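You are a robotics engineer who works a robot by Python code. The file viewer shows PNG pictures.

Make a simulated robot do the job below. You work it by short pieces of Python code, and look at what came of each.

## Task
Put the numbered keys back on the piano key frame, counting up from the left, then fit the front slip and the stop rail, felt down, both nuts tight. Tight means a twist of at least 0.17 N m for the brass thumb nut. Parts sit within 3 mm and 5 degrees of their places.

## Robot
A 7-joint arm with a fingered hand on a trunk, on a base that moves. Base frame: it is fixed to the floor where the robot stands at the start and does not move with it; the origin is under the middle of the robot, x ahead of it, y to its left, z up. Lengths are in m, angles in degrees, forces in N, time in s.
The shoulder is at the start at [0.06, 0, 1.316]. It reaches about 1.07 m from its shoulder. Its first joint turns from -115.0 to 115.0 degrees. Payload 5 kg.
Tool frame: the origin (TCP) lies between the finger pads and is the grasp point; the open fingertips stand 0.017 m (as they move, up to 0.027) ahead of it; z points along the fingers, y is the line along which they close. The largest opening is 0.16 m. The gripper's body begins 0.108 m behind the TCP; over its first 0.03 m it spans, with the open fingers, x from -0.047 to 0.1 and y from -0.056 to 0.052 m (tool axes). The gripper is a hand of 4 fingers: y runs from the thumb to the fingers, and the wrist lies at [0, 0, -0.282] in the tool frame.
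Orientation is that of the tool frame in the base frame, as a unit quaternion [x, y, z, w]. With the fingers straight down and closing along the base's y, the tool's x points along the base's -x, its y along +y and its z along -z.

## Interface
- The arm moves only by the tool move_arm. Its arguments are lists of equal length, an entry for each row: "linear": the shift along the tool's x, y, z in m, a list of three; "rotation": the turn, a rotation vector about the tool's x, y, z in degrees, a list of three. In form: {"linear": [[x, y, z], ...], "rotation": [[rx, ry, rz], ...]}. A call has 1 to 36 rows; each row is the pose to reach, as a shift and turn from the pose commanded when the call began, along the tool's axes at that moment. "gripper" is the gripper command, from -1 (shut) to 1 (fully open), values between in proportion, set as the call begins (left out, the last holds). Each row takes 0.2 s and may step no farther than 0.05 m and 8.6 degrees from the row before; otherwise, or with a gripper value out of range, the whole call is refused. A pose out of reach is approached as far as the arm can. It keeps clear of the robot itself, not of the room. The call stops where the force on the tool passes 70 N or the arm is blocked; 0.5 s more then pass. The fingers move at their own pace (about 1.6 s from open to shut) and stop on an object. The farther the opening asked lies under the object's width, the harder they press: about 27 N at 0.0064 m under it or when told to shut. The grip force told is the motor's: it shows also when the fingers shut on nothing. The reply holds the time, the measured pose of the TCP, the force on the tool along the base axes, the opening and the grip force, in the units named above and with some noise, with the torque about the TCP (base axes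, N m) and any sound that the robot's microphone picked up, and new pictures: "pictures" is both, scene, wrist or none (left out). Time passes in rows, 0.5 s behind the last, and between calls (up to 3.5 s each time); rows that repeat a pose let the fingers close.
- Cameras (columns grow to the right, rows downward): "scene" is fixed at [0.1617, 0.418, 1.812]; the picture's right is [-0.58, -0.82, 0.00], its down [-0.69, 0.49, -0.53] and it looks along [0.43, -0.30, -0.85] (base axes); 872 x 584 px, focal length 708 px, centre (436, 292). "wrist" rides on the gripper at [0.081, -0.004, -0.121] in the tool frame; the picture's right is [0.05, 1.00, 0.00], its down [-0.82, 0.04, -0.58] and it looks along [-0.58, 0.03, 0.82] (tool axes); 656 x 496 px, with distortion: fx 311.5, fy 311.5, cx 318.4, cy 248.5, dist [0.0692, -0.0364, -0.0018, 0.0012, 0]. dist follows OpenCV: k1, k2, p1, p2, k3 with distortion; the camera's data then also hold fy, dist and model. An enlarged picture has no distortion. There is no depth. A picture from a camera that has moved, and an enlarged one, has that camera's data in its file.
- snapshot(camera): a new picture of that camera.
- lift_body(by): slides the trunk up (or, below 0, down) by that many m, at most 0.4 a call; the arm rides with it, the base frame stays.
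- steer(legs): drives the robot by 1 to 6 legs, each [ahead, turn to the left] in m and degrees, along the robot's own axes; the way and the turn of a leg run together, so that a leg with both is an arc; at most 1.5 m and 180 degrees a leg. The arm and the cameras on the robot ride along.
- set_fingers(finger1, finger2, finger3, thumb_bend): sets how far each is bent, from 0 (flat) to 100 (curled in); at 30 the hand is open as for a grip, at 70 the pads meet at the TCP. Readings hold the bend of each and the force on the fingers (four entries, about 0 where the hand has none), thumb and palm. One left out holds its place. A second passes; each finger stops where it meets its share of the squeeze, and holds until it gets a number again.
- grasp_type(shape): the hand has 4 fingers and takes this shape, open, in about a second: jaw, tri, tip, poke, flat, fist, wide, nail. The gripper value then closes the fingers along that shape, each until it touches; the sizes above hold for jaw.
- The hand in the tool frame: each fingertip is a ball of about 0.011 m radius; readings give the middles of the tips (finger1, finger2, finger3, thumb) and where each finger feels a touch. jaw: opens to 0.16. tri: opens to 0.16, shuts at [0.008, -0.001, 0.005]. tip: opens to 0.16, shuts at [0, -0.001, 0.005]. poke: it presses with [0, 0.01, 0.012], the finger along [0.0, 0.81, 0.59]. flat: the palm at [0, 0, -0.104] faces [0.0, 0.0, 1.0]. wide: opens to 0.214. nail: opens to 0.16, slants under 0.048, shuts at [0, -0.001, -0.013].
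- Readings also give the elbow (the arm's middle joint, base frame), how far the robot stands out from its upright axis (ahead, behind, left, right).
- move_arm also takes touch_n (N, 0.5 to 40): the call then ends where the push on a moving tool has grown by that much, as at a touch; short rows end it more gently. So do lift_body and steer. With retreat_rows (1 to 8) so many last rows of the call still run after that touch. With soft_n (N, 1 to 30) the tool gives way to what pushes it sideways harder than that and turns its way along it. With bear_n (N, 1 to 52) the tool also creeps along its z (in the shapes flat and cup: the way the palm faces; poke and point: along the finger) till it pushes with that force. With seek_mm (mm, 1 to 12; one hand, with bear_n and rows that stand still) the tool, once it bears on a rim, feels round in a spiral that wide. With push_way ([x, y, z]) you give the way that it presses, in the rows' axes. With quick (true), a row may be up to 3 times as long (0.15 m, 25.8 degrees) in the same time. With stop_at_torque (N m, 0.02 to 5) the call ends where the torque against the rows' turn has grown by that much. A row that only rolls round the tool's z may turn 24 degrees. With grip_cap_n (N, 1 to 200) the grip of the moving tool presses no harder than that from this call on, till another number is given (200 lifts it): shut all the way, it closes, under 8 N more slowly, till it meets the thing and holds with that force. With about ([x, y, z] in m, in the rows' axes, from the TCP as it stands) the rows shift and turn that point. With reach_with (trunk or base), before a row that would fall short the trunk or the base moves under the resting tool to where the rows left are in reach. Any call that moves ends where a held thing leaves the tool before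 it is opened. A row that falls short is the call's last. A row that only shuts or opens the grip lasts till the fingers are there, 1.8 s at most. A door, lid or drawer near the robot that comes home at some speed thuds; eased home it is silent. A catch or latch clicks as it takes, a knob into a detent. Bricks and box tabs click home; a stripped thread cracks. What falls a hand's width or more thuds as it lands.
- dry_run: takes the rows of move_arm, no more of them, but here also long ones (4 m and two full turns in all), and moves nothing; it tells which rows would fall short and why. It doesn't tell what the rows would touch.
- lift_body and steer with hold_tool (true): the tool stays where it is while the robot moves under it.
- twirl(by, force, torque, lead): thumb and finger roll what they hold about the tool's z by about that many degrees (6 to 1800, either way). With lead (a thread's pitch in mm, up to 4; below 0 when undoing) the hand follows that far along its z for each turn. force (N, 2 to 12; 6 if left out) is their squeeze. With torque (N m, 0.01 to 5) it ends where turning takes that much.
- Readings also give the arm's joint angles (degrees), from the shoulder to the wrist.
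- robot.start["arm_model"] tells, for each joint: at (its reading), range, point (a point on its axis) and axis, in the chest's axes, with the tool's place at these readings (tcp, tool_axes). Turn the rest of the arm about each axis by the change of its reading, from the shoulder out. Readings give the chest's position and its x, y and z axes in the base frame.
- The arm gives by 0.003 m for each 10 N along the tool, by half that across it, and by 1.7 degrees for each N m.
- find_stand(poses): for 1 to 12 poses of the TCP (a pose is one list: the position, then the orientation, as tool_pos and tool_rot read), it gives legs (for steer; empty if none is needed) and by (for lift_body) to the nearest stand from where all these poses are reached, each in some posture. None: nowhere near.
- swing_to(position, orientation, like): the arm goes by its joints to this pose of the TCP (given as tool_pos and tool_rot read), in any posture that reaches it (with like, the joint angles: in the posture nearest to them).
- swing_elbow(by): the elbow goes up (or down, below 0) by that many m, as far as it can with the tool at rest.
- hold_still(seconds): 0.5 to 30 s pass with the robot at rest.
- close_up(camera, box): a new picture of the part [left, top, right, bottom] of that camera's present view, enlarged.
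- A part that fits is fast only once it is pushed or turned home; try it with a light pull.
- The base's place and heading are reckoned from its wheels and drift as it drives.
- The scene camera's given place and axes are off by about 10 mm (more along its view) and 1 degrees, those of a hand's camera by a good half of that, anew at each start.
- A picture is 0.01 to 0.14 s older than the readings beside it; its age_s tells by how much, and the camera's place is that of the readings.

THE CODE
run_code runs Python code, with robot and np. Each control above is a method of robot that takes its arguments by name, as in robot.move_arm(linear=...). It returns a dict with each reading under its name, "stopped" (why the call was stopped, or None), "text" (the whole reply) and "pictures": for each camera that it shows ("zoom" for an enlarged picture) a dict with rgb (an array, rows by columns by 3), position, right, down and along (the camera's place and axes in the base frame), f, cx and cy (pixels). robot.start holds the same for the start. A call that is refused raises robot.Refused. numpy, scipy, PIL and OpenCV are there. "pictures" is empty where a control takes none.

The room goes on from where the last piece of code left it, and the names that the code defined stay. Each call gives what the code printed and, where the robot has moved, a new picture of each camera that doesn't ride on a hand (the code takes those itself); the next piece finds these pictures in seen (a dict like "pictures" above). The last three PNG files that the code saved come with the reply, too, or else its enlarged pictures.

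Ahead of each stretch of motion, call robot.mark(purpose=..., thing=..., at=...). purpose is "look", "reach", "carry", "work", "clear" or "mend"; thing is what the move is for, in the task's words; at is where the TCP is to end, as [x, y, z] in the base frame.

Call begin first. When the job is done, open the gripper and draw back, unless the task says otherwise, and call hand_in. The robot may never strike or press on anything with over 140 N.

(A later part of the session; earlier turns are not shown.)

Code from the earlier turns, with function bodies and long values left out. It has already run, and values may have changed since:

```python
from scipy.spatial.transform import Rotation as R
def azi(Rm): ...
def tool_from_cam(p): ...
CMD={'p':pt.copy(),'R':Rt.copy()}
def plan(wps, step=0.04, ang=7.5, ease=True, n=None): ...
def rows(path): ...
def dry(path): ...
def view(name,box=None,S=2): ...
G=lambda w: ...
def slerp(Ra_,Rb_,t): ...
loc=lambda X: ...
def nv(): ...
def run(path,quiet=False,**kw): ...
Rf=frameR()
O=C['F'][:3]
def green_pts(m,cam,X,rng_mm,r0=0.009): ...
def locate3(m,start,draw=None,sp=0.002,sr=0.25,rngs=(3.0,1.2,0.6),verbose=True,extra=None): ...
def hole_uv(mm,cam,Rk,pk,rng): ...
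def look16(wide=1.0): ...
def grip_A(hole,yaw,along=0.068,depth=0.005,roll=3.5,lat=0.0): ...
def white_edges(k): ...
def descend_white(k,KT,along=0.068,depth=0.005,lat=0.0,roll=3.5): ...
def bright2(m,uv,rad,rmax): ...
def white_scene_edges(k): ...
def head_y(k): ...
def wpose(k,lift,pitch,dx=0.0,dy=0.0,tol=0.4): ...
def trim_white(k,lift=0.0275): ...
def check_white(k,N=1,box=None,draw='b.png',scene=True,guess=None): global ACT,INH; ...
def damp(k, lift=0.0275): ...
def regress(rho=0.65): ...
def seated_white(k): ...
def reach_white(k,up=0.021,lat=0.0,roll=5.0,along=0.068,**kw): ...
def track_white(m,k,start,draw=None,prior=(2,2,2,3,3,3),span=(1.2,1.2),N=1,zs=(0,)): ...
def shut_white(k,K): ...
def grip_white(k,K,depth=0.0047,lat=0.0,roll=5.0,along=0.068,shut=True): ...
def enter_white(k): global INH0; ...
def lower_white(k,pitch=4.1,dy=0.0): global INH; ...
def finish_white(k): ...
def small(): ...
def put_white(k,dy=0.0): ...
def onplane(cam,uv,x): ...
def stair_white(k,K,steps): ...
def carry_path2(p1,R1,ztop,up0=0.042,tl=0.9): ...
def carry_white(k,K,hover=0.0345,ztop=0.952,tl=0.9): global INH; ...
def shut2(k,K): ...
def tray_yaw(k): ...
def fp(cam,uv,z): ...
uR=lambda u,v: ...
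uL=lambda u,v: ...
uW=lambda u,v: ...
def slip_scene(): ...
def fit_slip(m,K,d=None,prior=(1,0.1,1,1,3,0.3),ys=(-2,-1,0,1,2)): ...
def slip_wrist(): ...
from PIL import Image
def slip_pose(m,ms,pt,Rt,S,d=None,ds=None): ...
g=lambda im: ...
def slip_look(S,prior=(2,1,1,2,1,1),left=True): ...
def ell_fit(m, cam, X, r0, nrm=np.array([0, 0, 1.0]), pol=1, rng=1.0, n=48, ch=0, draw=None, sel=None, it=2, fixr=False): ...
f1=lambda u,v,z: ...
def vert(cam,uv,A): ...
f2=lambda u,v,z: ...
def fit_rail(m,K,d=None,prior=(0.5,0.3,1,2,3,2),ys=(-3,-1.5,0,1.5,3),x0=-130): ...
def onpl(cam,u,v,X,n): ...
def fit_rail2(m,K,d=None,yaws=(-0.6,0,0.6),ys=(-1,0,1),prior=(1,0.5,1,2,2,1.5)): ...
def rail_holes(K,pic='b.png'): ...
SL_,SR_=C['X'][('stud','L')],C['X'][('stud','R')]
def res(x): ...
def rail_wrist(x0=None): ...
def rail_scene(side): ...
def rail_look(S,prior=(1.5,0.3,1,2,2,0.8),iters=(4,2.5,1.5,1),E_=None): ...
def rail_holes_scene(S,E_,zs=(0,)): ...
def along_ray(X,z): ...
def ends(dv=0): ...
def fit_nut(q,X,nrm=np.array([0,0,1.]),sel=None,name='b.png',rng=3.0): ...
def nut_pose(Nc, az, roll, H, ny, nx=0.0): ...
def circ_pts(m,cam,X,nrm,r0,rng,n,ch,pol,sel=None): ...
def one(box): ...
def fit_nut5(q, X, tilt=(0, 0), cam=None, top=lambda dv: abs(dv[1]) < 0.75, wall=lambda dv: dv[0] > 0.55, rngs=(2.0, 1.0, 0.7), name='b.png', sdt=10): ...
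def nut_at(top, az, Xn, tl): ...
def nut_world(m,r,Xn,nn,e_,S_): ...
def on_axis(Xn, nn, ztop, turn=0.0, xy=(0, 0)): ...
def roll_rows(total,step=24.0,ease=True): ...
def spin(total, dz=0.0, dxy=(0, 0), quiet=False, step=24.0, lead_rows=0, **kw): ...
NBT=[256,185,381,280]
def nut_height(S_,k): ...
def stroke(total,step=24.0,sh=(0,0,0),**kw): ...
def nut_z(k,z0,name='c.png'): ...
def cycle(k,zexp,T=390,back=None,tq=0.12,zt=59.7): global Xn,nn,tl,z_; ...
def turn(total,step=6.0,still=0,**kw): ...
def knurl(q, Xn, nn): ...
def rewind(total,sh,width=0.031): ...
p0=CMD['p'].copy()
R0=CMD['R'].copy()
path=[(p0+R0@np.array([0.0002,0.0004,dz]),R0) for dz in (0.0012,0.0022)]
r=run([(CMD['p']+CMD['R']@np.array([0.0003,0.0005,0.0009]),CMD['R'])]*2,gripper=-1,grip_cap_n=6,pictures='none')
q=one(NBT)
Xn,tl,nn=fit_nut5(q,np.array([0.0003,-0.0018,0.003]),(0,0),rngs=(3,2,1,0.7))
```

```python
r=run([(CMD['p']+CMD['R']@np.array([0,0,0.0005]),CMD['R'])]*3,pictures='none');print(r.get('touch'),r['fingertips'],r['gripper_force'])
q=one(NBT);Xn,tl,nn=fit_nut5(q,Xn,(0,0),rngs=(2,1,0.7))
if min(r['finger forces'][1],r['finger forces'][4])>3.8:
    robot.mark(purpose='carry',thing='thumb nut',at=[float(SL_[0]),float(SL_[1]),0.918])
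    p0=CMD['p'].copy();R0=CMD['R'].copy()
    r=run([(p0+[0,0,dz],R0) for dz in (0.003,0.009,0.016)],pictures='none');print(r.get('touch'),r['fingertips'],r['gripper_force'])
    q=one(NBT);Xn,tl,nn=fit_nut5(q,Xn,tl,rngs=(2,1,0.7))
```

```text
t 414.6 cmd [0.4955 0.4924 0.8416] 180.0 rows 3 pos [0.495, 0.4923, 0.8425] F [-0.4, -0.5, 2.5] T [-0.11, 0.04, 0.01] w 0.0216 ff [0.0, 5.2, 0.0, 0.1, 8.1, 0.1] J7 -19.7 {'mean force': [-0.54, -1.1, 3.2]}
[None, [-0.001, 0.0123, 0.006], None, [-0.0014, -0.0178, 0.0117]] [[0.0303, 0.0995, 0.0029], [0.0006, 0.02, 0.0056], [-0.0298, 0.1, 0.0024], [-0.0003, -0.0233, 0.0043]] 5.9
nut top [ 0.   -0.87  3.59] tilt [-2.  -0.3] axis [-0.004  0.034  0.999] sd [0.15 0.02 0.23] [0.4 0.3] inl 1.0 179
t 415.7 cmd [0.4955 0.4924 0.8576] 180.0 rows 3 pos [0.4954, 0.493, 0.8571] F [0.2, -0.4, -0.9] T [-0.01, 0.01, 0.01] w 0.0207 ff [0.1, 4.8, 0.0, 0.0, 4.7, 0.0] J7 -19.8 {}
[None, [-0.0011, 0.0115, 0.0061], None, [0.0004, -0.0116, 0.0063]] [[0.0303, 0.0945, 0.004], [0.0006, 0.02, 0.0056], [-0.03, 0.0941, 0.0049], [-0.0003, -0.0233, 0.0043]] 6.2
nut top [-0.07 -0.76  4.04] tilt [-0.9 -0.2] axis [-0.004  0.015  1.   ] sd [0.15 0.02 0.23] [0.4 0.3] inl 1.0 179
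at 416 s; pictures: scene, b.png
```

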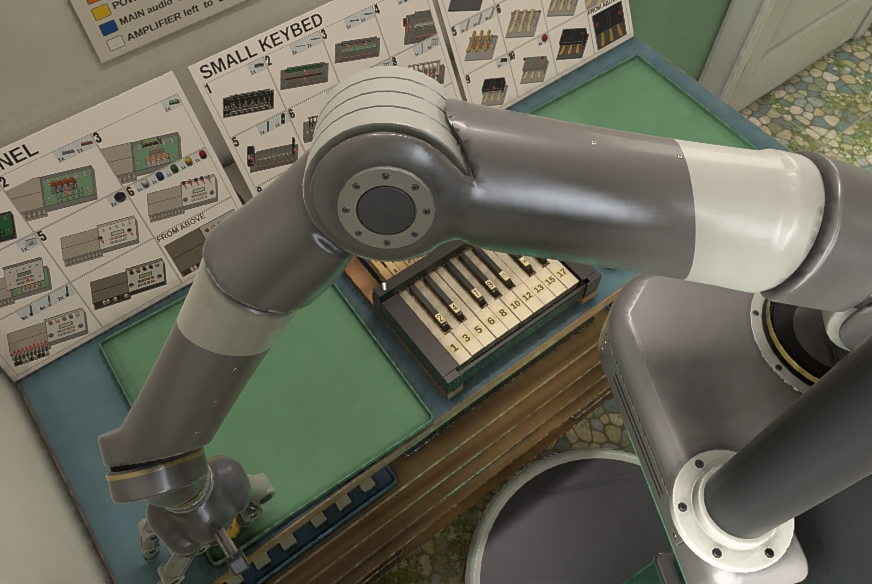

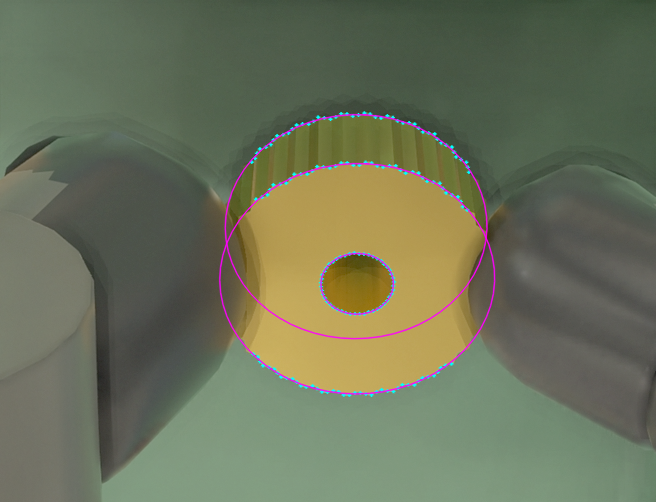

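```python
eF=np.array([-0.0003,0.0010,-0.0003])
AZL=275.0
pH,RH=nut_at(SL_+[0,0,0.014+0.004],AZL,Xn,tl);pH=pH-eF
p0=CMD['p'].copy();R0=CMD['R'].copy();dd=pH-p0;dd[2]=0
w=[(p0+dd*0.06+[0.004,0,0.010],slerp(R0,RH,0.05)),(np.r_[(p0+dd*0.40)[:2]+[0.01,0],0.885],slerp(R0,RH,0.42)),(np.r_[(p0+dd*0.72)[:2],0.930],slerp(R0,RH,0.78)),(np.r_[(p0+dd*0.93)[:2],pH[2]+0.008],slerp(R0,RH,0.97)),(pH+[0,0,0.004],RH),(pH,RH)]
path=plan(w,step=0.034,ang=7.5);L,Q=rows(path);t=robot.dry_run(linear=L,rotation=Q)['text'];print(len(L),t);assert t.startswith('every row')
for p,Rm in path: print(loc(p+Rm@(Xn+nn*0.014)),round(azi(Rm)),[loc(p+Rm@[x,0.095,0.016]) for x in(0.03,-0.03)])
```

```text
15 every row is in reach
fingertips at the last pose, as now bent (base frame): [[0.567, 0.105, 0.925], [0.638, 0.142, 0.925], [0.561, 0.165, 0.924], [0.681, 0.145, 0.927]]
[-158.   472.6   -7.9] -177 [array([-190.8,  567.3,   -6. ]), array([-130.8,  568.9,   -6.4])]
[-143.5  446.6   -1.5] -170 [array([-187.6,  536.6,    0.3]), array([-128.3,  545.5,    0. ])]
[-130.2  420.9    2.1] -162 [array([-185.5,  504.5,    3.9]), array([-127.8,  521. ,    3.6])]
[-117.8  395.6    4.7] -155 [array([-183.4,  471.4,    6.4]), array([-128.3,  495.2,    6.1])]
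[-106.3  370.5    7.6] -148 [array([-181.1,  437.2,    9.1]), array([-129.6,  467.9,    8.9])]
[-95.8 345.6  11.8] -140 [array([-178.6,  402.1,   13.2]), array([-131.4,  439.2,   13. ])]
[-86.7 321.4  19.6] -133 [array([-176.1,  366.8,   20.9]), array([-134.1,  409.7,   20.7])]
[-78.9 298.   30.6] -125 [array([-173.3,  331.5,   31.8]), array([-137.2,  379.4,   31.7])]
[-71.2 274.3  42.5] -118 [array([-169.2,  295.4,   43.6]), array([-139.6,  347.5,   43.4])]
[-62.8 249.5  52.5] -111 [array([-162.7,  257.7,   53.5]), array([-140. ,  313.2,   53.4])]
[-52.4 222.3  58.8] -103 [array([-152.5,  217.6,   59.7]), array([-137.2,  275.6,   59.5])]
[-39.2 191.9  63.6] -96 [array([-137.9,  174.4,   64.4]), array([-130.2,  233.9,   64.2])]
[-25.4 160.7  65.9] -88 [array([-121. ,  130.6,   66.7]), array([-121. ,  190.6,   66.4])]
[-14.7 136.1  63.6] -86 [array([-108.8,  101.5,   64.3]), array([-111.6,  161.4,   64.1])]
[-13.8 133.9  57.9] -85 [array([-107.5,   98.3,   58.6]), array([-111. ,  158.2,   58.4])]
at 416 s; pictures: scene
```

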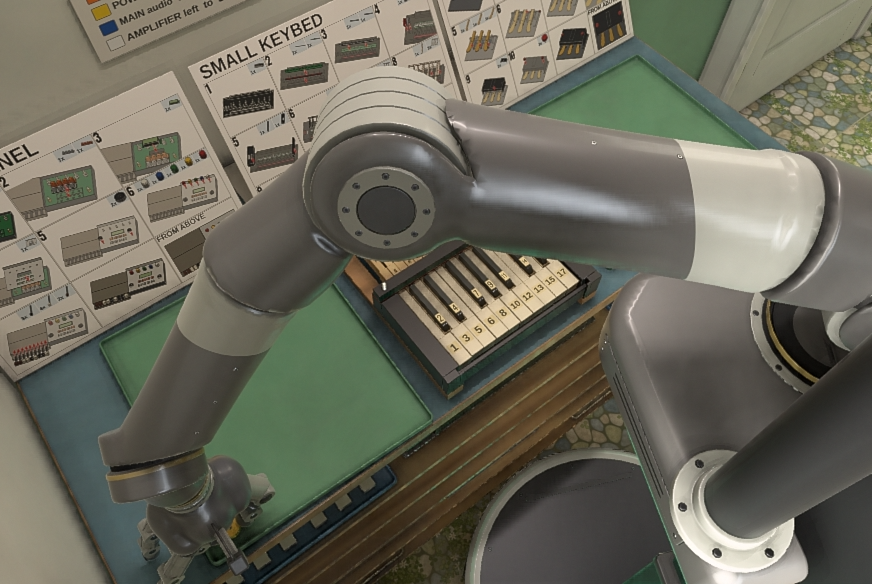

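```python
robot.mark(purpose='carry',thing='thumb nut',at=[float(v) for v in pH-[0,0,0.0126]])
r=run(path,pictures='none');print(r.get('touch'),r['joint angles'])
m=view(nv(),None,2);Image.fromarray(g(m['rgb'])).save('a.png')
q=one(NBT);Xn,tl,nn=fit_nut5(q,Xn,tl,rngs=(2,1,0.7))
eL,eR=ends()
try: X,ax,pt,Rt=nut_world(m,r,Xn,nn,eL,SL_)
except Exception as ex: print(ex);Image.fromarray(g(eL['rgb'])).save('c.png')
```

```text
t 419.1 cmd [0.6584 0.1429 0.9311] -85.0 rows 15 pos [0.6572, 0.1437, 0.9312] F [0.0, 0.7, -1.1] T [0.0, -0.02, 0.02] w 0.0206 ff [0.1, 4.7, 0.0, 0.1, 4.5, 0.1] J7 -124.8 {}
[None, [-0.0009, 0.0117, 0.0059], None, [0.0004, -0.0123, 0.0058]] [-21.1, 56.3, 29.0, 109.4, -65.9, 34.0, -124.8]
v180 cam-derived tool [0.659  0.1441 0.9308] diff mm [ 0.6187  1.1957 -0.317 ] rot diff [-0.0328 -0.0969 -0.1491] (1007, 1328, 3) 636.4
nut top [-0.24 -0.81  4.15] tilt [-1.  -0.4] axis [-0.006  0.018  1.   ] sd [0.15 0.02 0.23] [0.4 0.3] inl 0.99 179
locate: tips 5 med 0.19 felts 0 mean,sd None d [ 0.03  0.03 -0.04] [-0.64  0.79 -0.38] sd [0.2  0.2  0.12] [0.22 0.19 0.42]
tool-cmd [-0.92  1.79 -0.48] wrist: top [-0.55  0.98 17.72] axis [ 0.002 -0.001  1.   ]
Residuals are not finite in the initial point.
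at 419 s; pictures: scene, a.png, b.png, c.png
```

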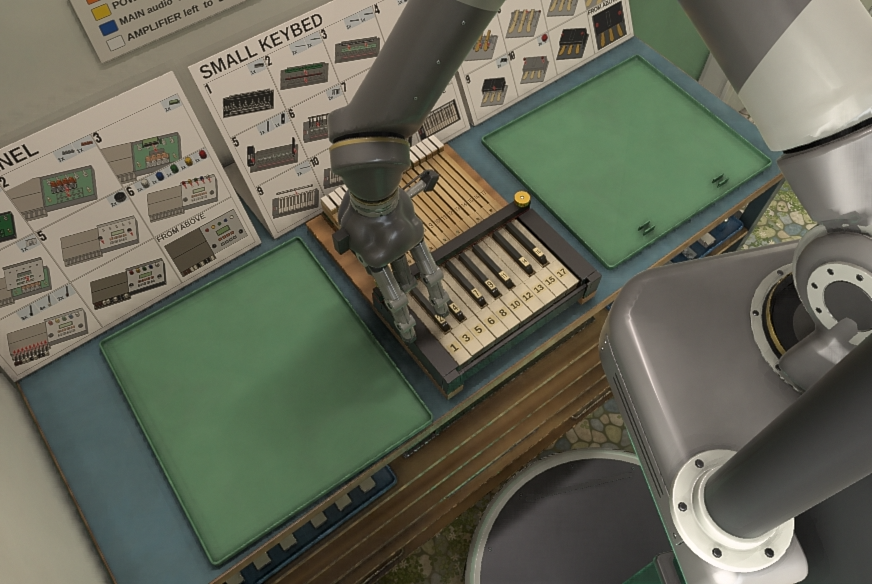

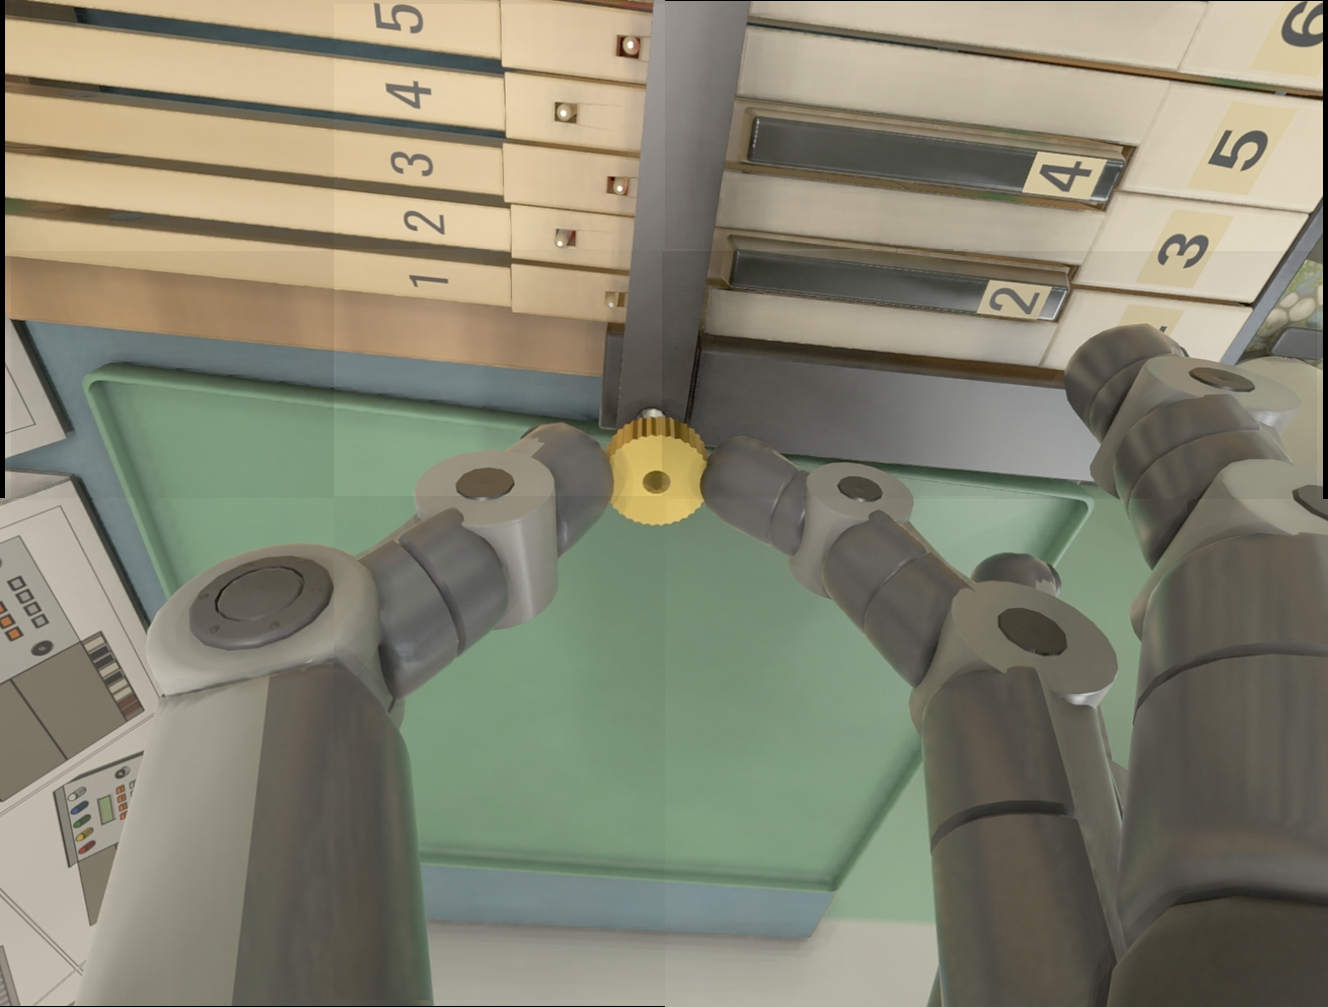

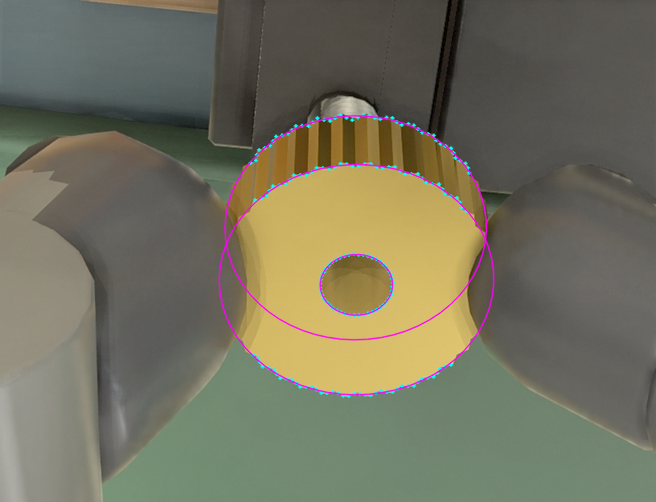

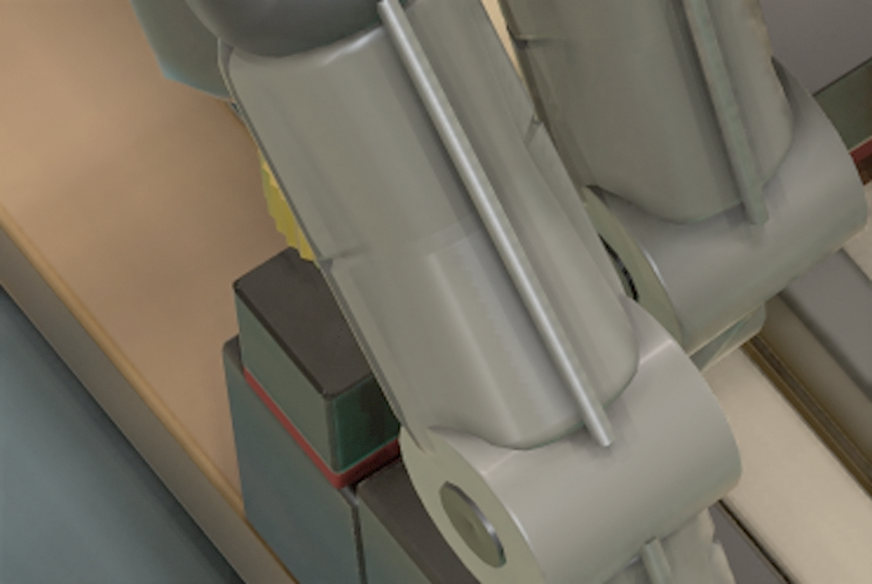

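```python
p0=CMD['p'].copy();R0=CMD['R'].copy();p1=p0+Rf@np.array([0.0005,-0.0008,0])
path=[(p1-[0,0,dz],R0) for dz in (0.0025,0.005,0.008,0.0105,0.012,0.0132,0.0142)]
r=run(path,touch_n=2.5,pictures='none');print(r.get('touch'))
m=view(nv(),None,2)
q=one(NBT);Xn,tl,nn=fit_nut5(q,Xn,tl,rngs=(2,1,0.7))
def nut_wrist(m,r,S_):
    pact=(tool_from_cam(m['raw'])[0]+np.array(r['tool_pos']))/2;Ract=slerp(tool_from_cam(m['raw'])[1],R.from_quat(r['tool_rot']).as_matrix(),0.5)
    pt,Rt=locate3(m,(pact,Ract),sp=0.0012,sr=0.2,rngs=(2.5,1.0,0.6));o=Rf.T@(pt+Rt@Xn-S_)*1e3
    print('tool-cmd',((pt-CMD['p'])*1e3).round(2),'top',o.round(2),'axis',(Rf.T@-(Rt@nn)).round(3));return o
o=nut_wrist(m,r,SL_)
```

```text
STOPPED stopped in row 7: the force on the tool changed by as much as was asked; the commanded pose now lies on the row's line, as far along as the tool got
t 420.9 cmd [0.6589 0.1421 0.9195] -85.0 rows 7 pos [0.659, 0.1433, 0.9189] F [-0.1, -0.3, -2.8] T [0.01, -0.03, -0.02] w 0.0201 ff [0.1, 4.5, 0.0, 0.0, 4.3, 0.1] J7 -123.6 {'stopped in row 7': "the force on the tool changed by as much as was asked; the commanded pose now lies on the row's line, as far along as the tool got"}
[None, [-0.0009, 0.0125, 0.0058], None, [0.0004, -0.0116, 0.0068]]
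v181 cam-derived tool [0.6609 0.1428 0.9183] diff mm [ 1.9705  0.6449 -1.1899] rot diff [-0.1468 -0.1038 -0.1921] (1007, 1328, 3) 636.4
nut top [ 0.06 -0.85  4.5 ] tilt [-1.1 -0.4] axis [-0.006  0.019  1.   ] sd [0.15 0.02 0.23] [0.4 0.3] inl 1.0 179
locate: tips 5 med 0.17 felts 0 mean,sd None d [ 0.03  0.01 -0.04] [-1.95  0.8   0.19] sd [0.2  0.2  0.11] [0.18 0.15 0.36]
tool-cmd [-0.92  1.71 -0.71] top [ 0.01 -0.2   5.55] axis [0.002 0.    1.   ]
at 421 s; pictures: scene, b.png
```

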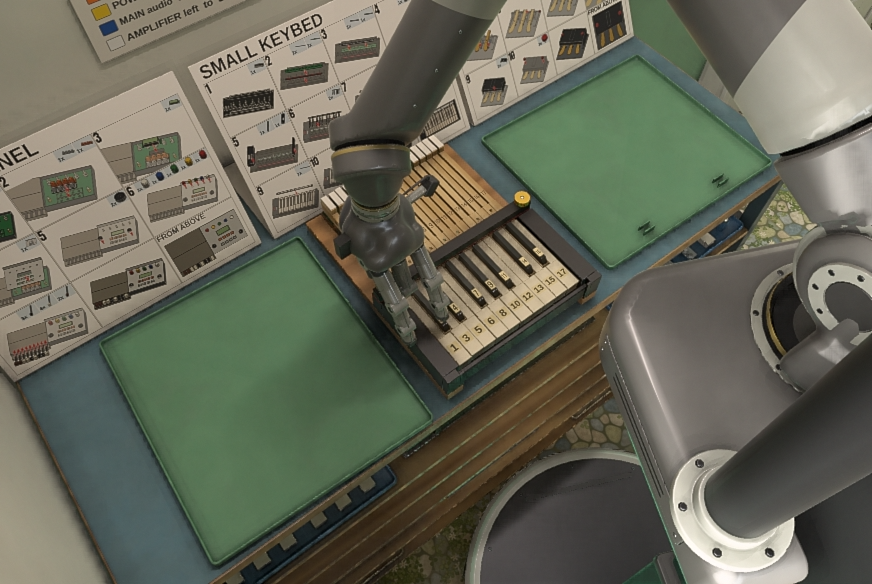

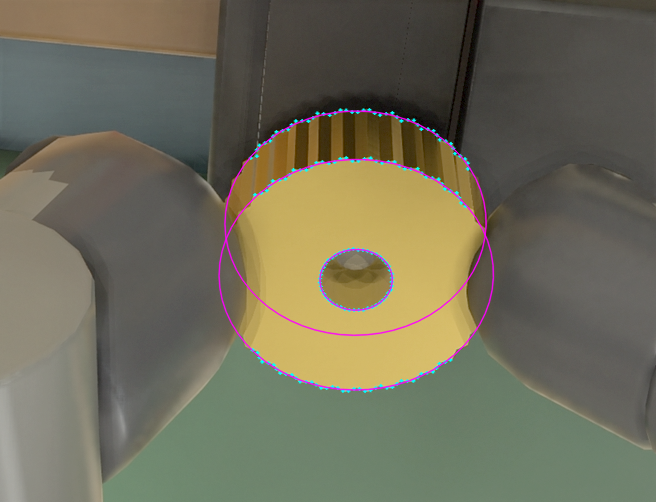

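```python
p1,R1=on_axis(Xn,nn,Xn[2]-0.0011,xy=(0,-0.0003))
robot.mark(purpose='work',thing='thumb nut',at=[float(v) for v in p1])
r=run([(p1,R1)],pictures='none')
a=roll_rows(395);print(robot.dry_run(linear=[[0,0,0]]*len(a),rotation=[[0,0,float(x)] for x in a])['text'].split('\n')[0])
r=spin(395,stop_at_torque=0.15);print(r.get('touch'))
q=one(NBT);Xn,tl,nn=fit_nut5(q,np.array([0,-0.0003,0.005]),(0,0),rngs=(3,2,1,0.7))
m=view(nv(),None,2);o=nut_wrist(m,r,SL_);z_=nut_z(0,4.3)
```

```text
t 421.4 cmd [0.6595 0.1421 0.9184] -85.0 rows 1 pos [0.6596, 0.1421, 0.9191] F [0.3, -1.1, 0.7] T [-0.03, 0.0, 0.0] w 0.0201 ff [0.0, 5.4, 0.0, 0.1, 5.0, 0.0] J7 -125.6 {}
every row is in reach
t 425.4 az -120.0 pos [0.6591, 0.1432, 0.9178] F [0.5, 0.5, 0.8] T [-0.04, 0.01, 0.01] w 0.0193 ff [0.0, 4.3, 0.0, 0.0, 5.1, 0.1] bend [27.0, 66.0, 27.0, 65.0] J [-80.6, 65.5, -42.9, 107.9, 61.1, 47.2, 166.4] {}
[None, [0.0005, 0.0114, 0.0062], None, [0.0, -0.0116, 0.0058]]
nut top [ 1.27 -1.03  4.57] tilt [0.2 0.2] axis [ 0.004 -0.003  1.   ] sd [0.15 0.02 0.24] [0.4 0.3] inl 0.99 179
v182 cam-derived tool [0.6617 0.1438 0.9171] diff mm [ 2.152   1.741  -1.3207] rot diff [ 0.3929 -0.153  -0.2067] (1007, 1328, 3) 636.4
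locate: tips 3 med 0.13 felts 0 mean,sd None d [-0.03  0.01  0.07] [-1.62  2.01  0.2 ] sd [0.19 0.2  0.13] [0.26 0.19 0.39]
tool-cmd [-0.76  3.44 -0.76] top [ 0.12 -0.09  4.32] axis [-0.    -0.001  1.   ]
nut top over stud tip 3.63 mm (miss 5.7 px, res 0.22)
at 425 s; pictures: scene, b.png, c.png
```

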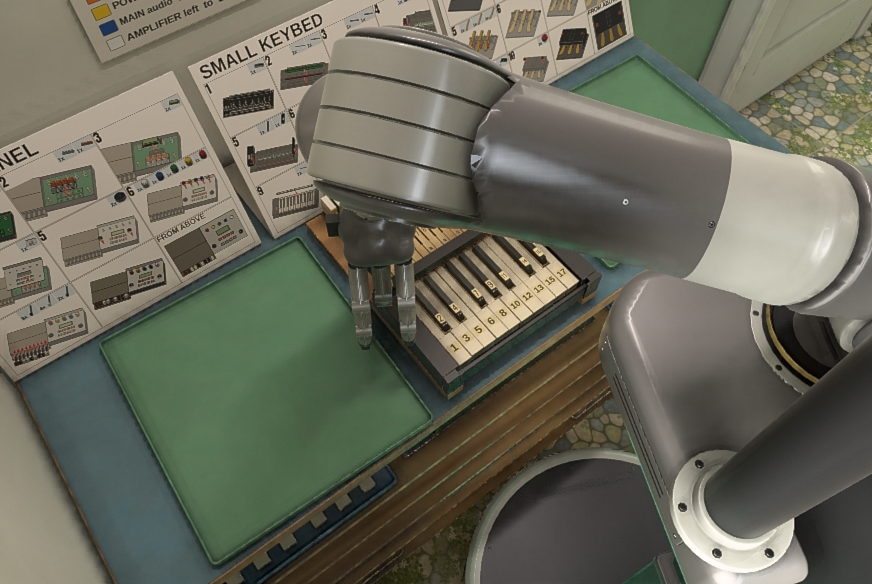

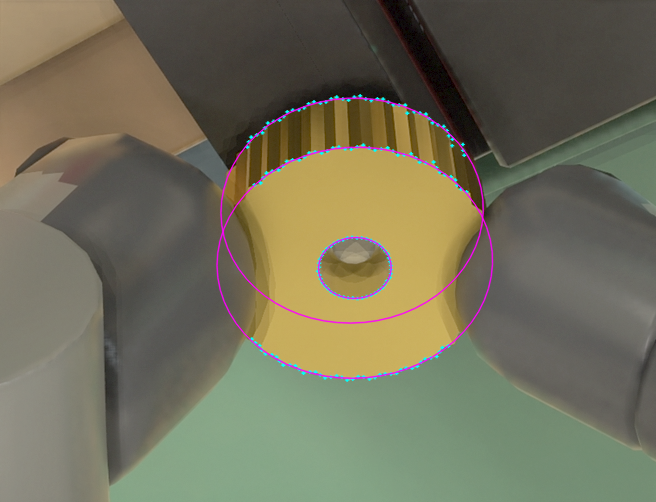

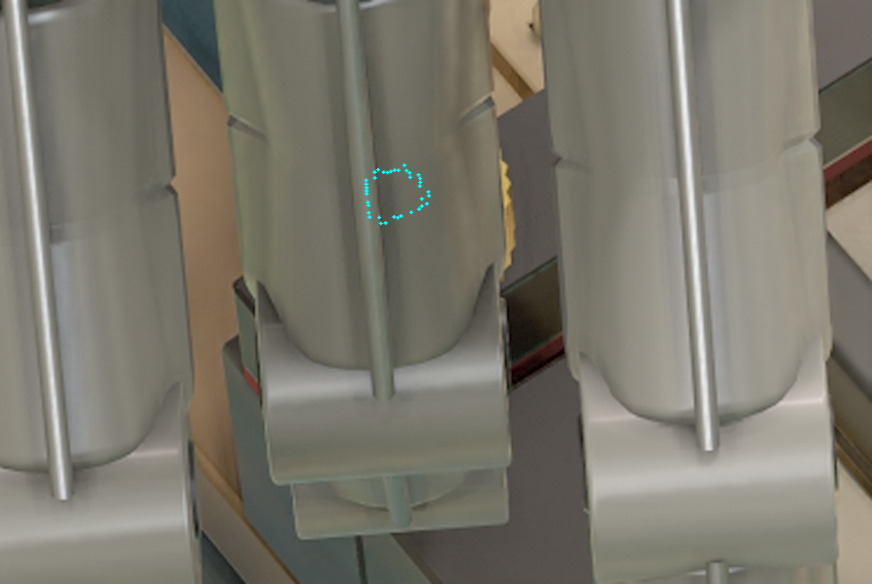

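```python
robot.mark(purpose='work',thing='left thumb nut',at=[float(v) for v in CMD['p']])
r=stroke(-390,gripper=G(0.031))
q=one(NBT);Xn,tl,nn=fit_nut5(q,Xn,(0,0),rngs=(3,2,1,0.7));z_=nut_z(0,4.3)
print(Xn,nn,(CMD['p'][2]-O[2])*1e3)
```

```text
t 430.5 az -90.0 pos [0.658, 0.1422, 0.9175] F [-0.1, -0.1, 0.0] T [-0.03, -0.02, 0.0] w 0.0303 ff [0.1, 0.0, 0.1, 0.0, 0.1, 0.0] bend [2.0, 62.0, 3.0, 62.0] J [-20.8, 58.5, 28.9, 107.8, -65.6, 34.2, -121.7] None {}
nut top [ 0.07 -0.81  3.62] tilt [ 0. -0.] axis [-0.    -0.001  1.   ] sd [0.15 0.02 0.23] [0.4 0.3] inl 0.97 179
nut top over stud tip 4.24 mm (miss 2.8 px, res 0.25)
[ 0.0001 -0.0008  0.0036] [-0.     -0.0008  1.    ] 63.25955334933286
at 430 s; pictures: scene, b.png, c.png
```

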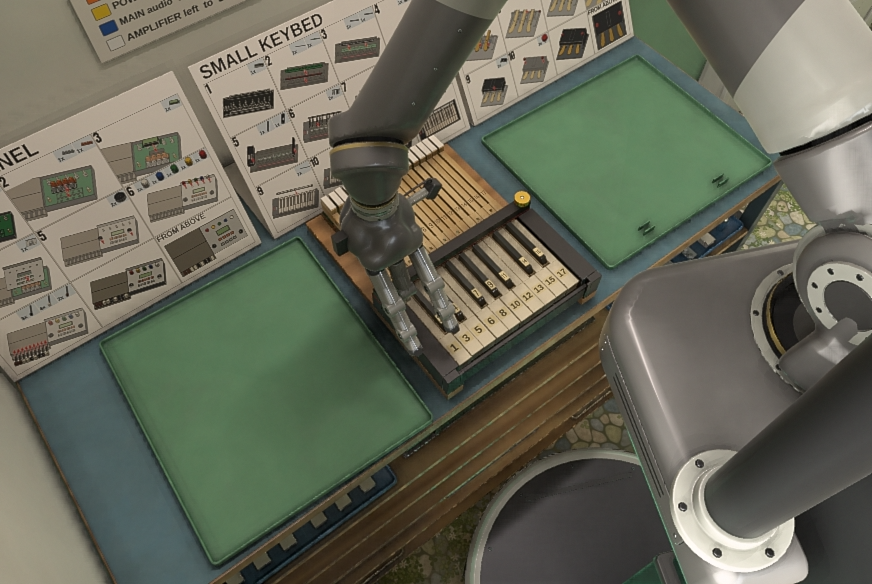

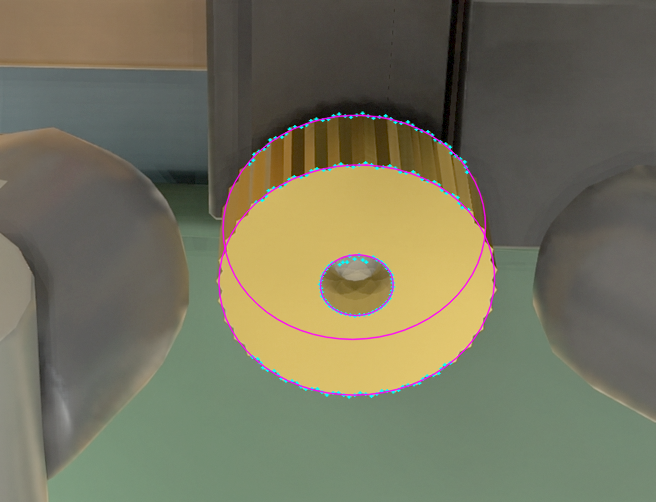

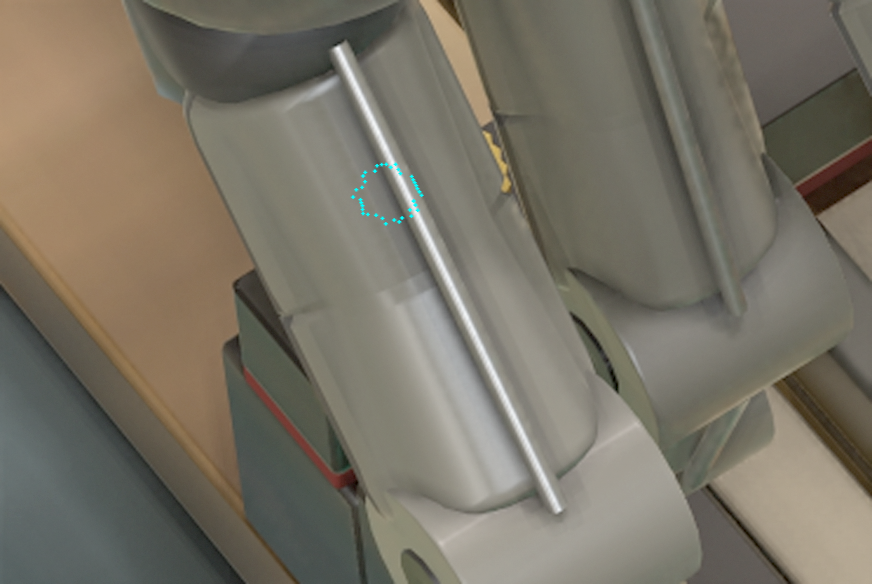

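```python
m=view(nv(),None,2); o=nut_wrist(m,r,SL_)
```

```text
v183 cam-derived tool [0.6586 0.1427 0.9179] diff mm [-0.9611  0.6487 -0.489 ] rot diff [-0.0195 -0.1698  0.5153] (1007, 1328, 3) 636.4
locate: tips 5 med 0.14 felts 0 mean,sd None d [ 0.04  0.01 -0.01] [-0.17  1.36 -0.68] sd [0.2  0.2  0.11] [0.17 0.15 0.37]
tool-cmd [-1.42  1.74 -1.38] top [ 0.02 -0.25  4.66] axis [ 0.    -0.002  1.   ]
at 430 s; pictures: 2260_zoom.png, 2261_zoom.png, 2262_zoom.png
```

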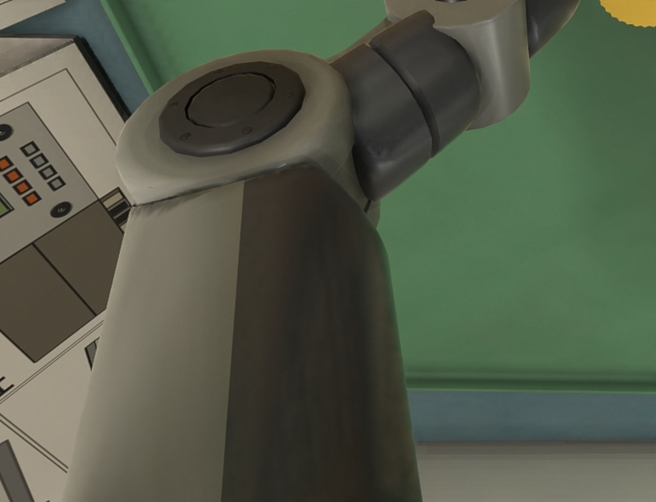

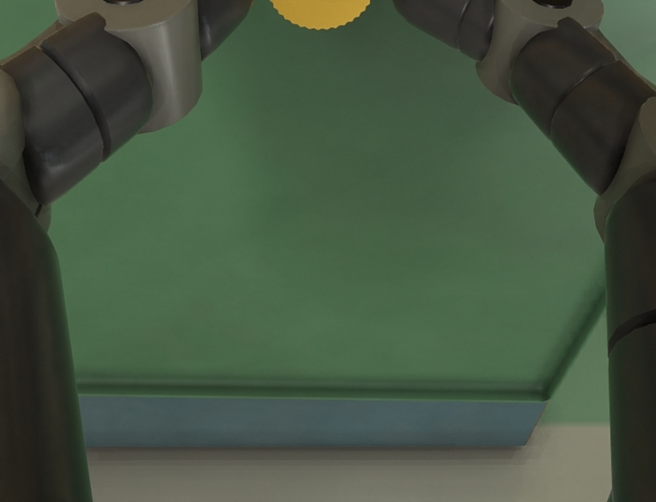

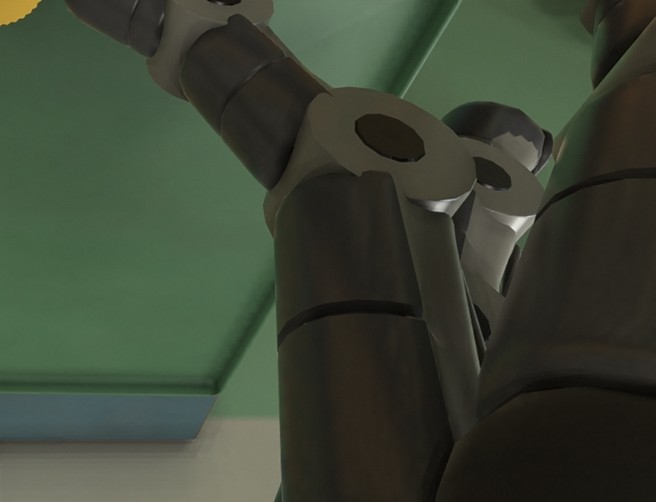

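```python
robot.mark(purpose='work',thing='left thumb nut',at=[float(v) for v in CMD['p']-[0,0,0.0015]])
dz=0.0015
r=stroke(390,sh=(Xn[0]*0.6,Xn[1]*0.6,dz),gripper=-1,stop_at_torque=0.12)
q=one(NBT);Xn,tl,nn=fit_nut5(q,Xn*[0.4,0.4,1]+[0,0,0.001-dz],(0,0),rngs=(3,2,1,0.7))
z_=nut_z(0,3.2)
```

```text
t 434.6 az -120.0 pos [0.6596, 0.143, 0.9161] F [-2.0, -0.2, -0.2] T [-0.03, 0.02, 0.0] w 0.0197 ff [0.1, 5.4, 0.0, 0.0, 4.3, 0.1] bend [27.0, 66.0, 27.0, 65.0] J [-80.5, 65.7, -42.6, 107.9, 61.5, 46.6, 166.6] [None, [-0.001, 0.0112, 0.0055], None, [0.0014, -0.0108, 0.0051]] {}
nut top [ 0.5  -0.44  3.45] tilt [-0.2  0.1] axis [0.002 0.004 1.   ] sd [0.15 0.02 0.24] [0.4 0.3] inl 0.98 177
nut top over stud tip 2.86 mm (miss 1.7 px, res 0.22)
at 435 s; pictures: scene, b.png, c.png
```

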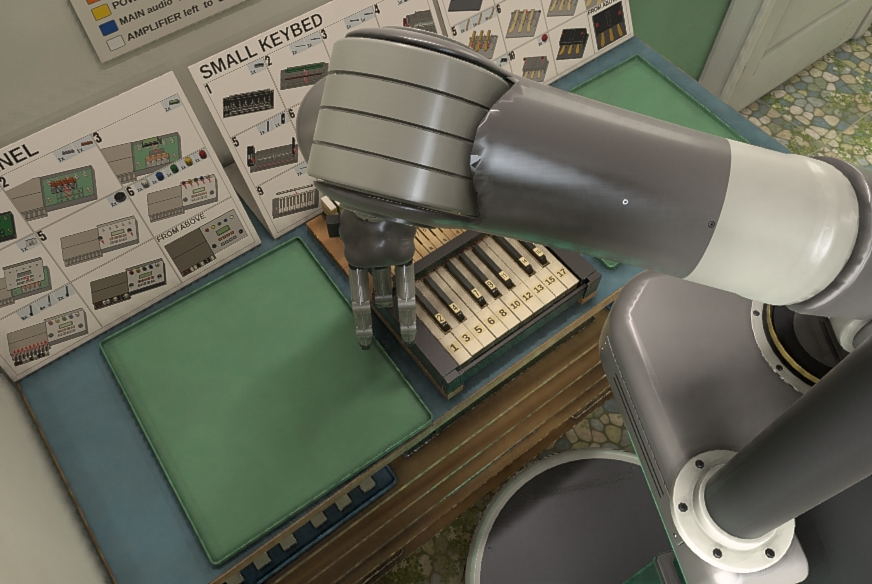

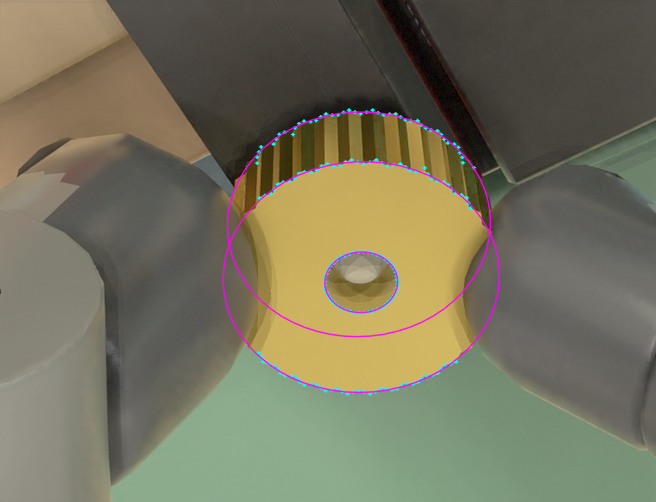

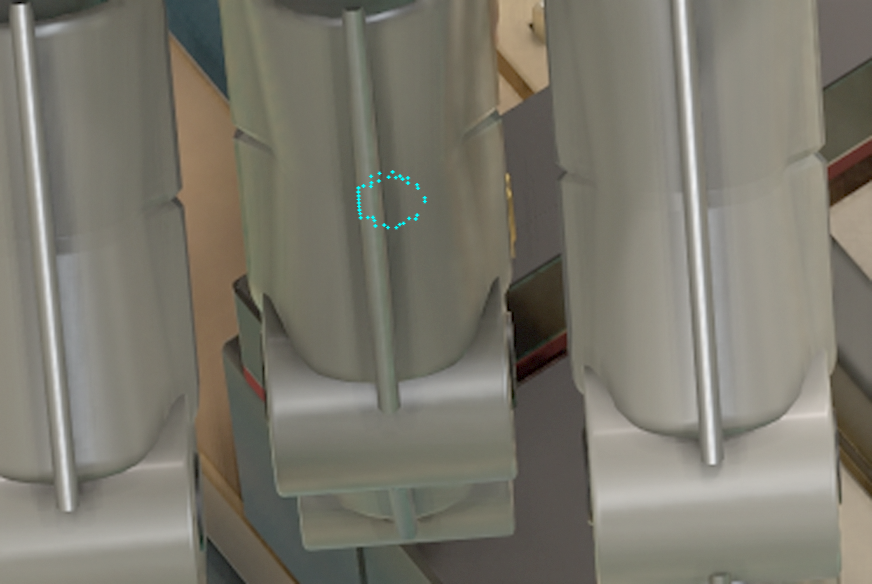

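```python
r=stroke(-390,gripper=G(0.031))
q=one(NBT);Xn,tl,nn=fit_nut5(q,Xn,(0,0),rngs=(3,2,1,0.7))
m=view(nv(),None,2); o=nut_wrist(m,r,SL_)
Image.fromarray(g(q['rgb'])).save('c.png')
```

```text
t 439.7 az -90.0 pos [0.6594, 0.1434, 0.916] F [0.2, -0.2, 0.1] T [0.01, 0.02, -0.02] w 0.0301 ff [0.0, 0.0, 0.0, 0.1, 0.1, 0.0] bend [2.0, 62.0, 2.0, 62.0] J [-20.6, 58.8, 29.1, 107.7, -65.8, 34.1, -121.5] None {}
nut top [ 0.99 -0.73  3.19] tilt [-0.1  0.2] axis [0.004 0.002 1.   ] sd [0.15 0.02 0.23] [0.4 0.3] inl 0.95 179
v184 cam-derived tool [0.6604 0.1436 0.9158] diff mm [ 0.3422  1.5746 -1.0961] rot diff [ 0.2527 -0.1259  0.3207] (1007, 1328, 3) 636.4
locate: tips 5 med 0.20 felts 0 mean,sd None d [0.03 0.03 0.07] [-1.71  1.21 -0.43] sd [0.2  0.2  0.12] [0.17 0.14 0.36]
tool-cmd [-1.85  2.67 -1.43] top [-0.01 -0.27  3.53] axis [ 0.004 -0.002  1.   ]
at 440 s; pictures: scene, b.png, c.png
```

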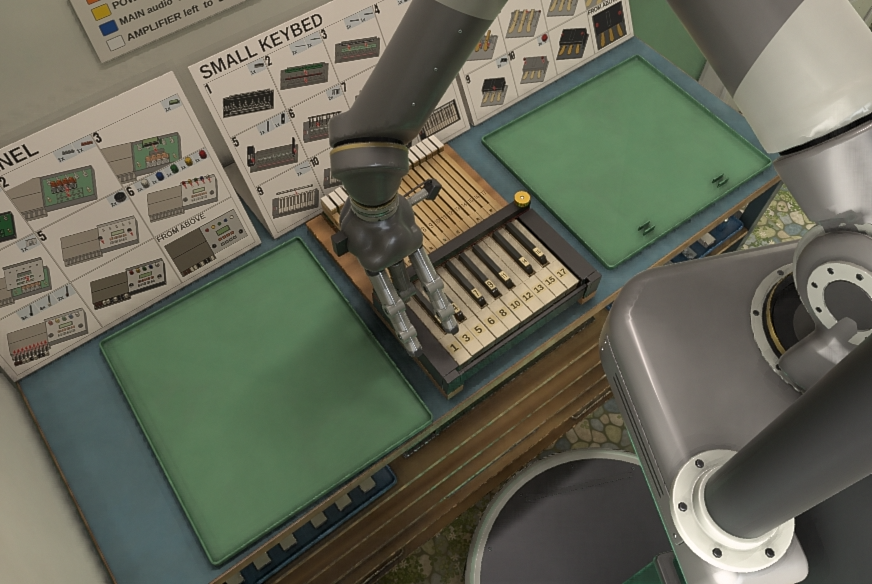

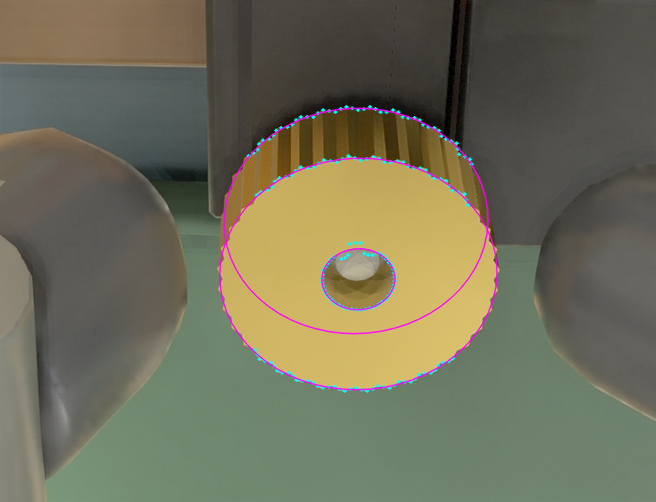

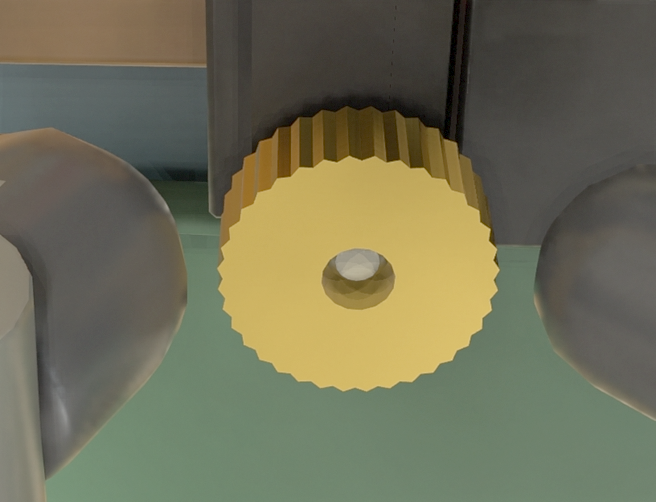

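```python
dz=0.0004
r=stroke(390,sh=(Xn[0]*0.5,Xn[1]*0.5,dz),gripper=-1,stop_at_torque=0.12)
q=one(NBT);Xn,tl,nn=fit_nut5(q,Xn*[0.4,0.4,1]+[0,0,0.001-dz],(0,0),rngs=(3,2,1,0.7))
if r['stopped'] is None and abs(r['wrist_torque'][2])<0.05:
    r=stroke(-390,gripper=G(0.031))
    q=one(NBT);Xn,tl,nn=fit_nut5(q,Xn,(0,0),rngs=(3,2,1,0.7))
    m=view(nv(),None,2); o=nut_wrist(m,r,SL_)
Image.fromarray(g(q['rgb'])).save('c.png')
```

```text
t 444.5 az -120.0 pos [0.6597, 0.1429, 0.9159] F [-1.3, 0.5, 0.6] T [-0.04, 0.03, 0.03] w 0.0188 ff [0.0, 5.6, 0.0, 0.0, 4.3, 0.1] bend [27.0, 65.0, 23.0, 65.0] J [-80.4, 65.9, -42.6, 107.6, 61.3, 47.0, 166.5] [None, [0.0012, 0.011, 0.0054], None, [-0.001, -0.0109, 0.006]] {}
nut top [ 0.38 -0.41  4.28] tilt [ 0.2 -0. ] axis [-0.    -0.004  1.   ] sd [0.15 0.02 0.24] [0.4 0.3] inl 0.97 178
t 449.6 az -90.0 pos [0.6591, 0.1428, 0.9159] F [0.5, 0.6, 0.6] T [0.02, -0.02, 0.0] w 0.0301 ff [0.1, 0.0, 0.0, 0.1, 0.0, 0.1] bend [1.0, 62.0, 1.0, 62.0] J [-20.9, 58.8, 28.9, 107.6, -65.7, 34.3, -121.5] None {}
nut top [ 0.27 -0.97  4.17] tilt [ 0.  -0.3] axis [-0.004 -0.     1.   ] sd [0.15 0.02 0.23] [0.4 0.3] inl 1.0 179
v185 cam-derived tool [0.6593 0.1441 0.9163] diff mm [-1.0905  2.5195 -0.2527] rot diff [-0.1487  0.048   0.3233] (1007, 1328, 3) 636.4
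locate: tips 5 med 0.18 felts 0 mean,sd None d [0.01 0.01 0.01] [-1.24  0.63 -0.51] sd [0.2  0.2  0.11] [0.17 0.14 0.35]
tool-cmd [-2.43  2.51 -0.94] top [ 0.01 -0.23  2.65] axis [ 0.003 -0.004  1.   ]
at 450 s; pictures: scene, b.png, c.png
```

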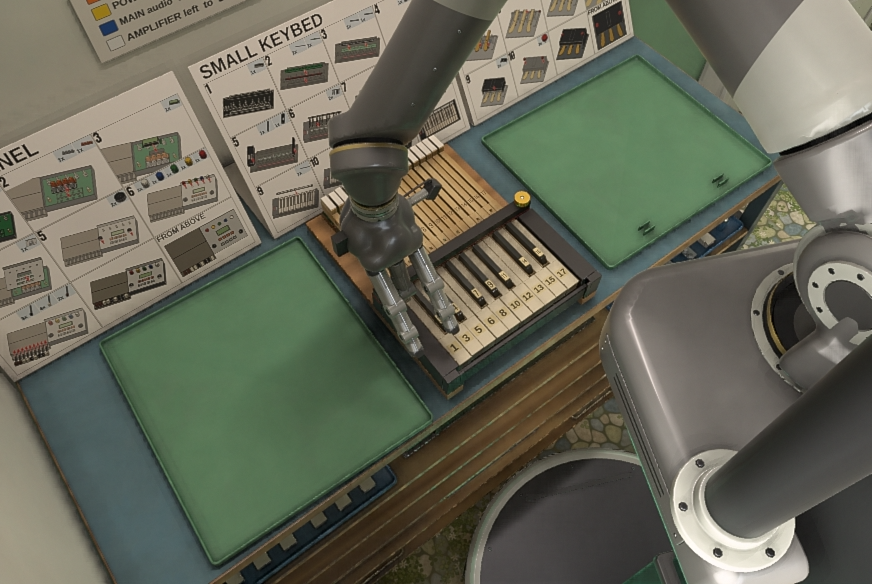

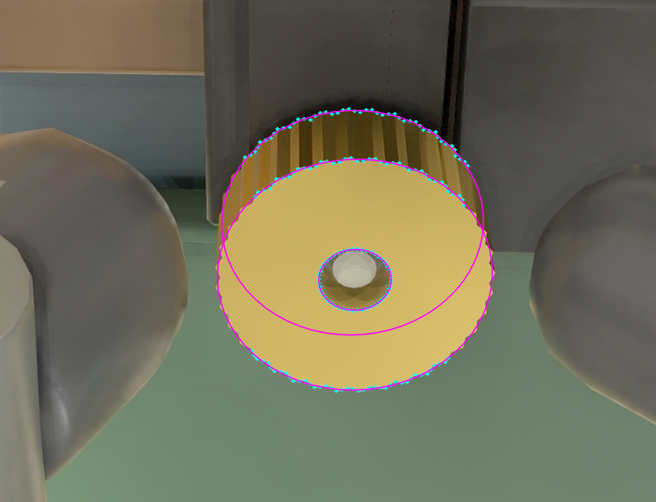

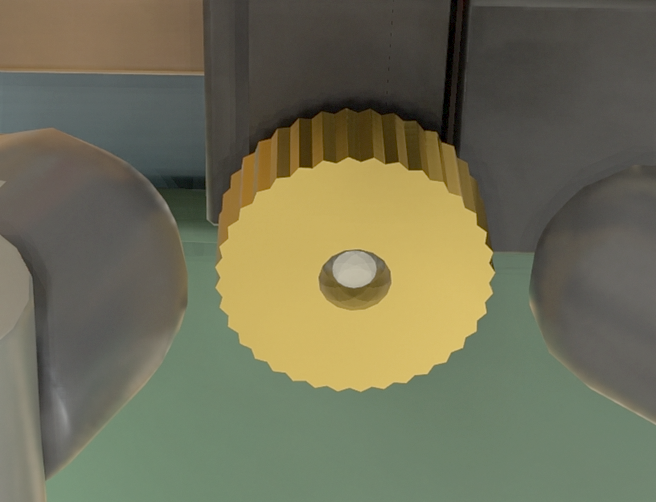

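```python
dz=0.0004
r=stroke(390,sh=(Xn[0]*0.5,Xn[1]*0.5,dz),gripper=-1,stop_at_torque=0.12)
q=one(NBT);Xn,tl,nn=fit_nut5(q,Xn*[0.4,0.4,1]+[0,0,0.001-dz],(0,0),rngs=(3,2,1,0.7))
m=view(nv(),None,2); o=nut_wrist(m,r,SL_)
Image.fromarray(g(q['rgb'])).save('c.png')
```

```text
t 454.4 az -120.0 pos [0.66, 0.1423, 0.915] F [-4.6, -2.1, 0.4] T [-0.02, 0.01, 0.1] w 0.0191 ff [0.0, 7.7, 0.0, 0.1, 4.2, 0.1] bend [27.0, 65.0, 16.0, 65.0] J [-79.7, 65.6, -42.0, 107.5, 60.8, 46.6, 166.7] [None, [0.0, 0.0133, 0.0067], None, [0.0006, -0.0105, 0.0069]] {}
nut top [-0.02  0.15  5.12] tilt [0.5 0.1] axis [ 0.002 -0.008  1.   ] sd [0.15 0.02 0.24] [0.4 0.3] inl 0.99 178
v186 cam-derived tool [0.6613 0.1422 0.915 ] diff mm [ 0.4817  0.7798 -1.147 ] rot diff [ 0.4228 -0.0452 -0.1942] (1007, 1328, 3) 636.4
locate: tips 3 med 0.14 felts 0 mean,sd None d [0.01 0.01 0.02] [-1.57  1.58  0.17] sd [0.18 0.2  0.12] [0.24 0.18 0.39]
tool-cmd [-1.76  2.41 -0.95] top [ 0.07 -0.05  1.28] axis [-0.004 -0.003  1.   ]
at 454 s; pictures: scene, b.png, c.png
```

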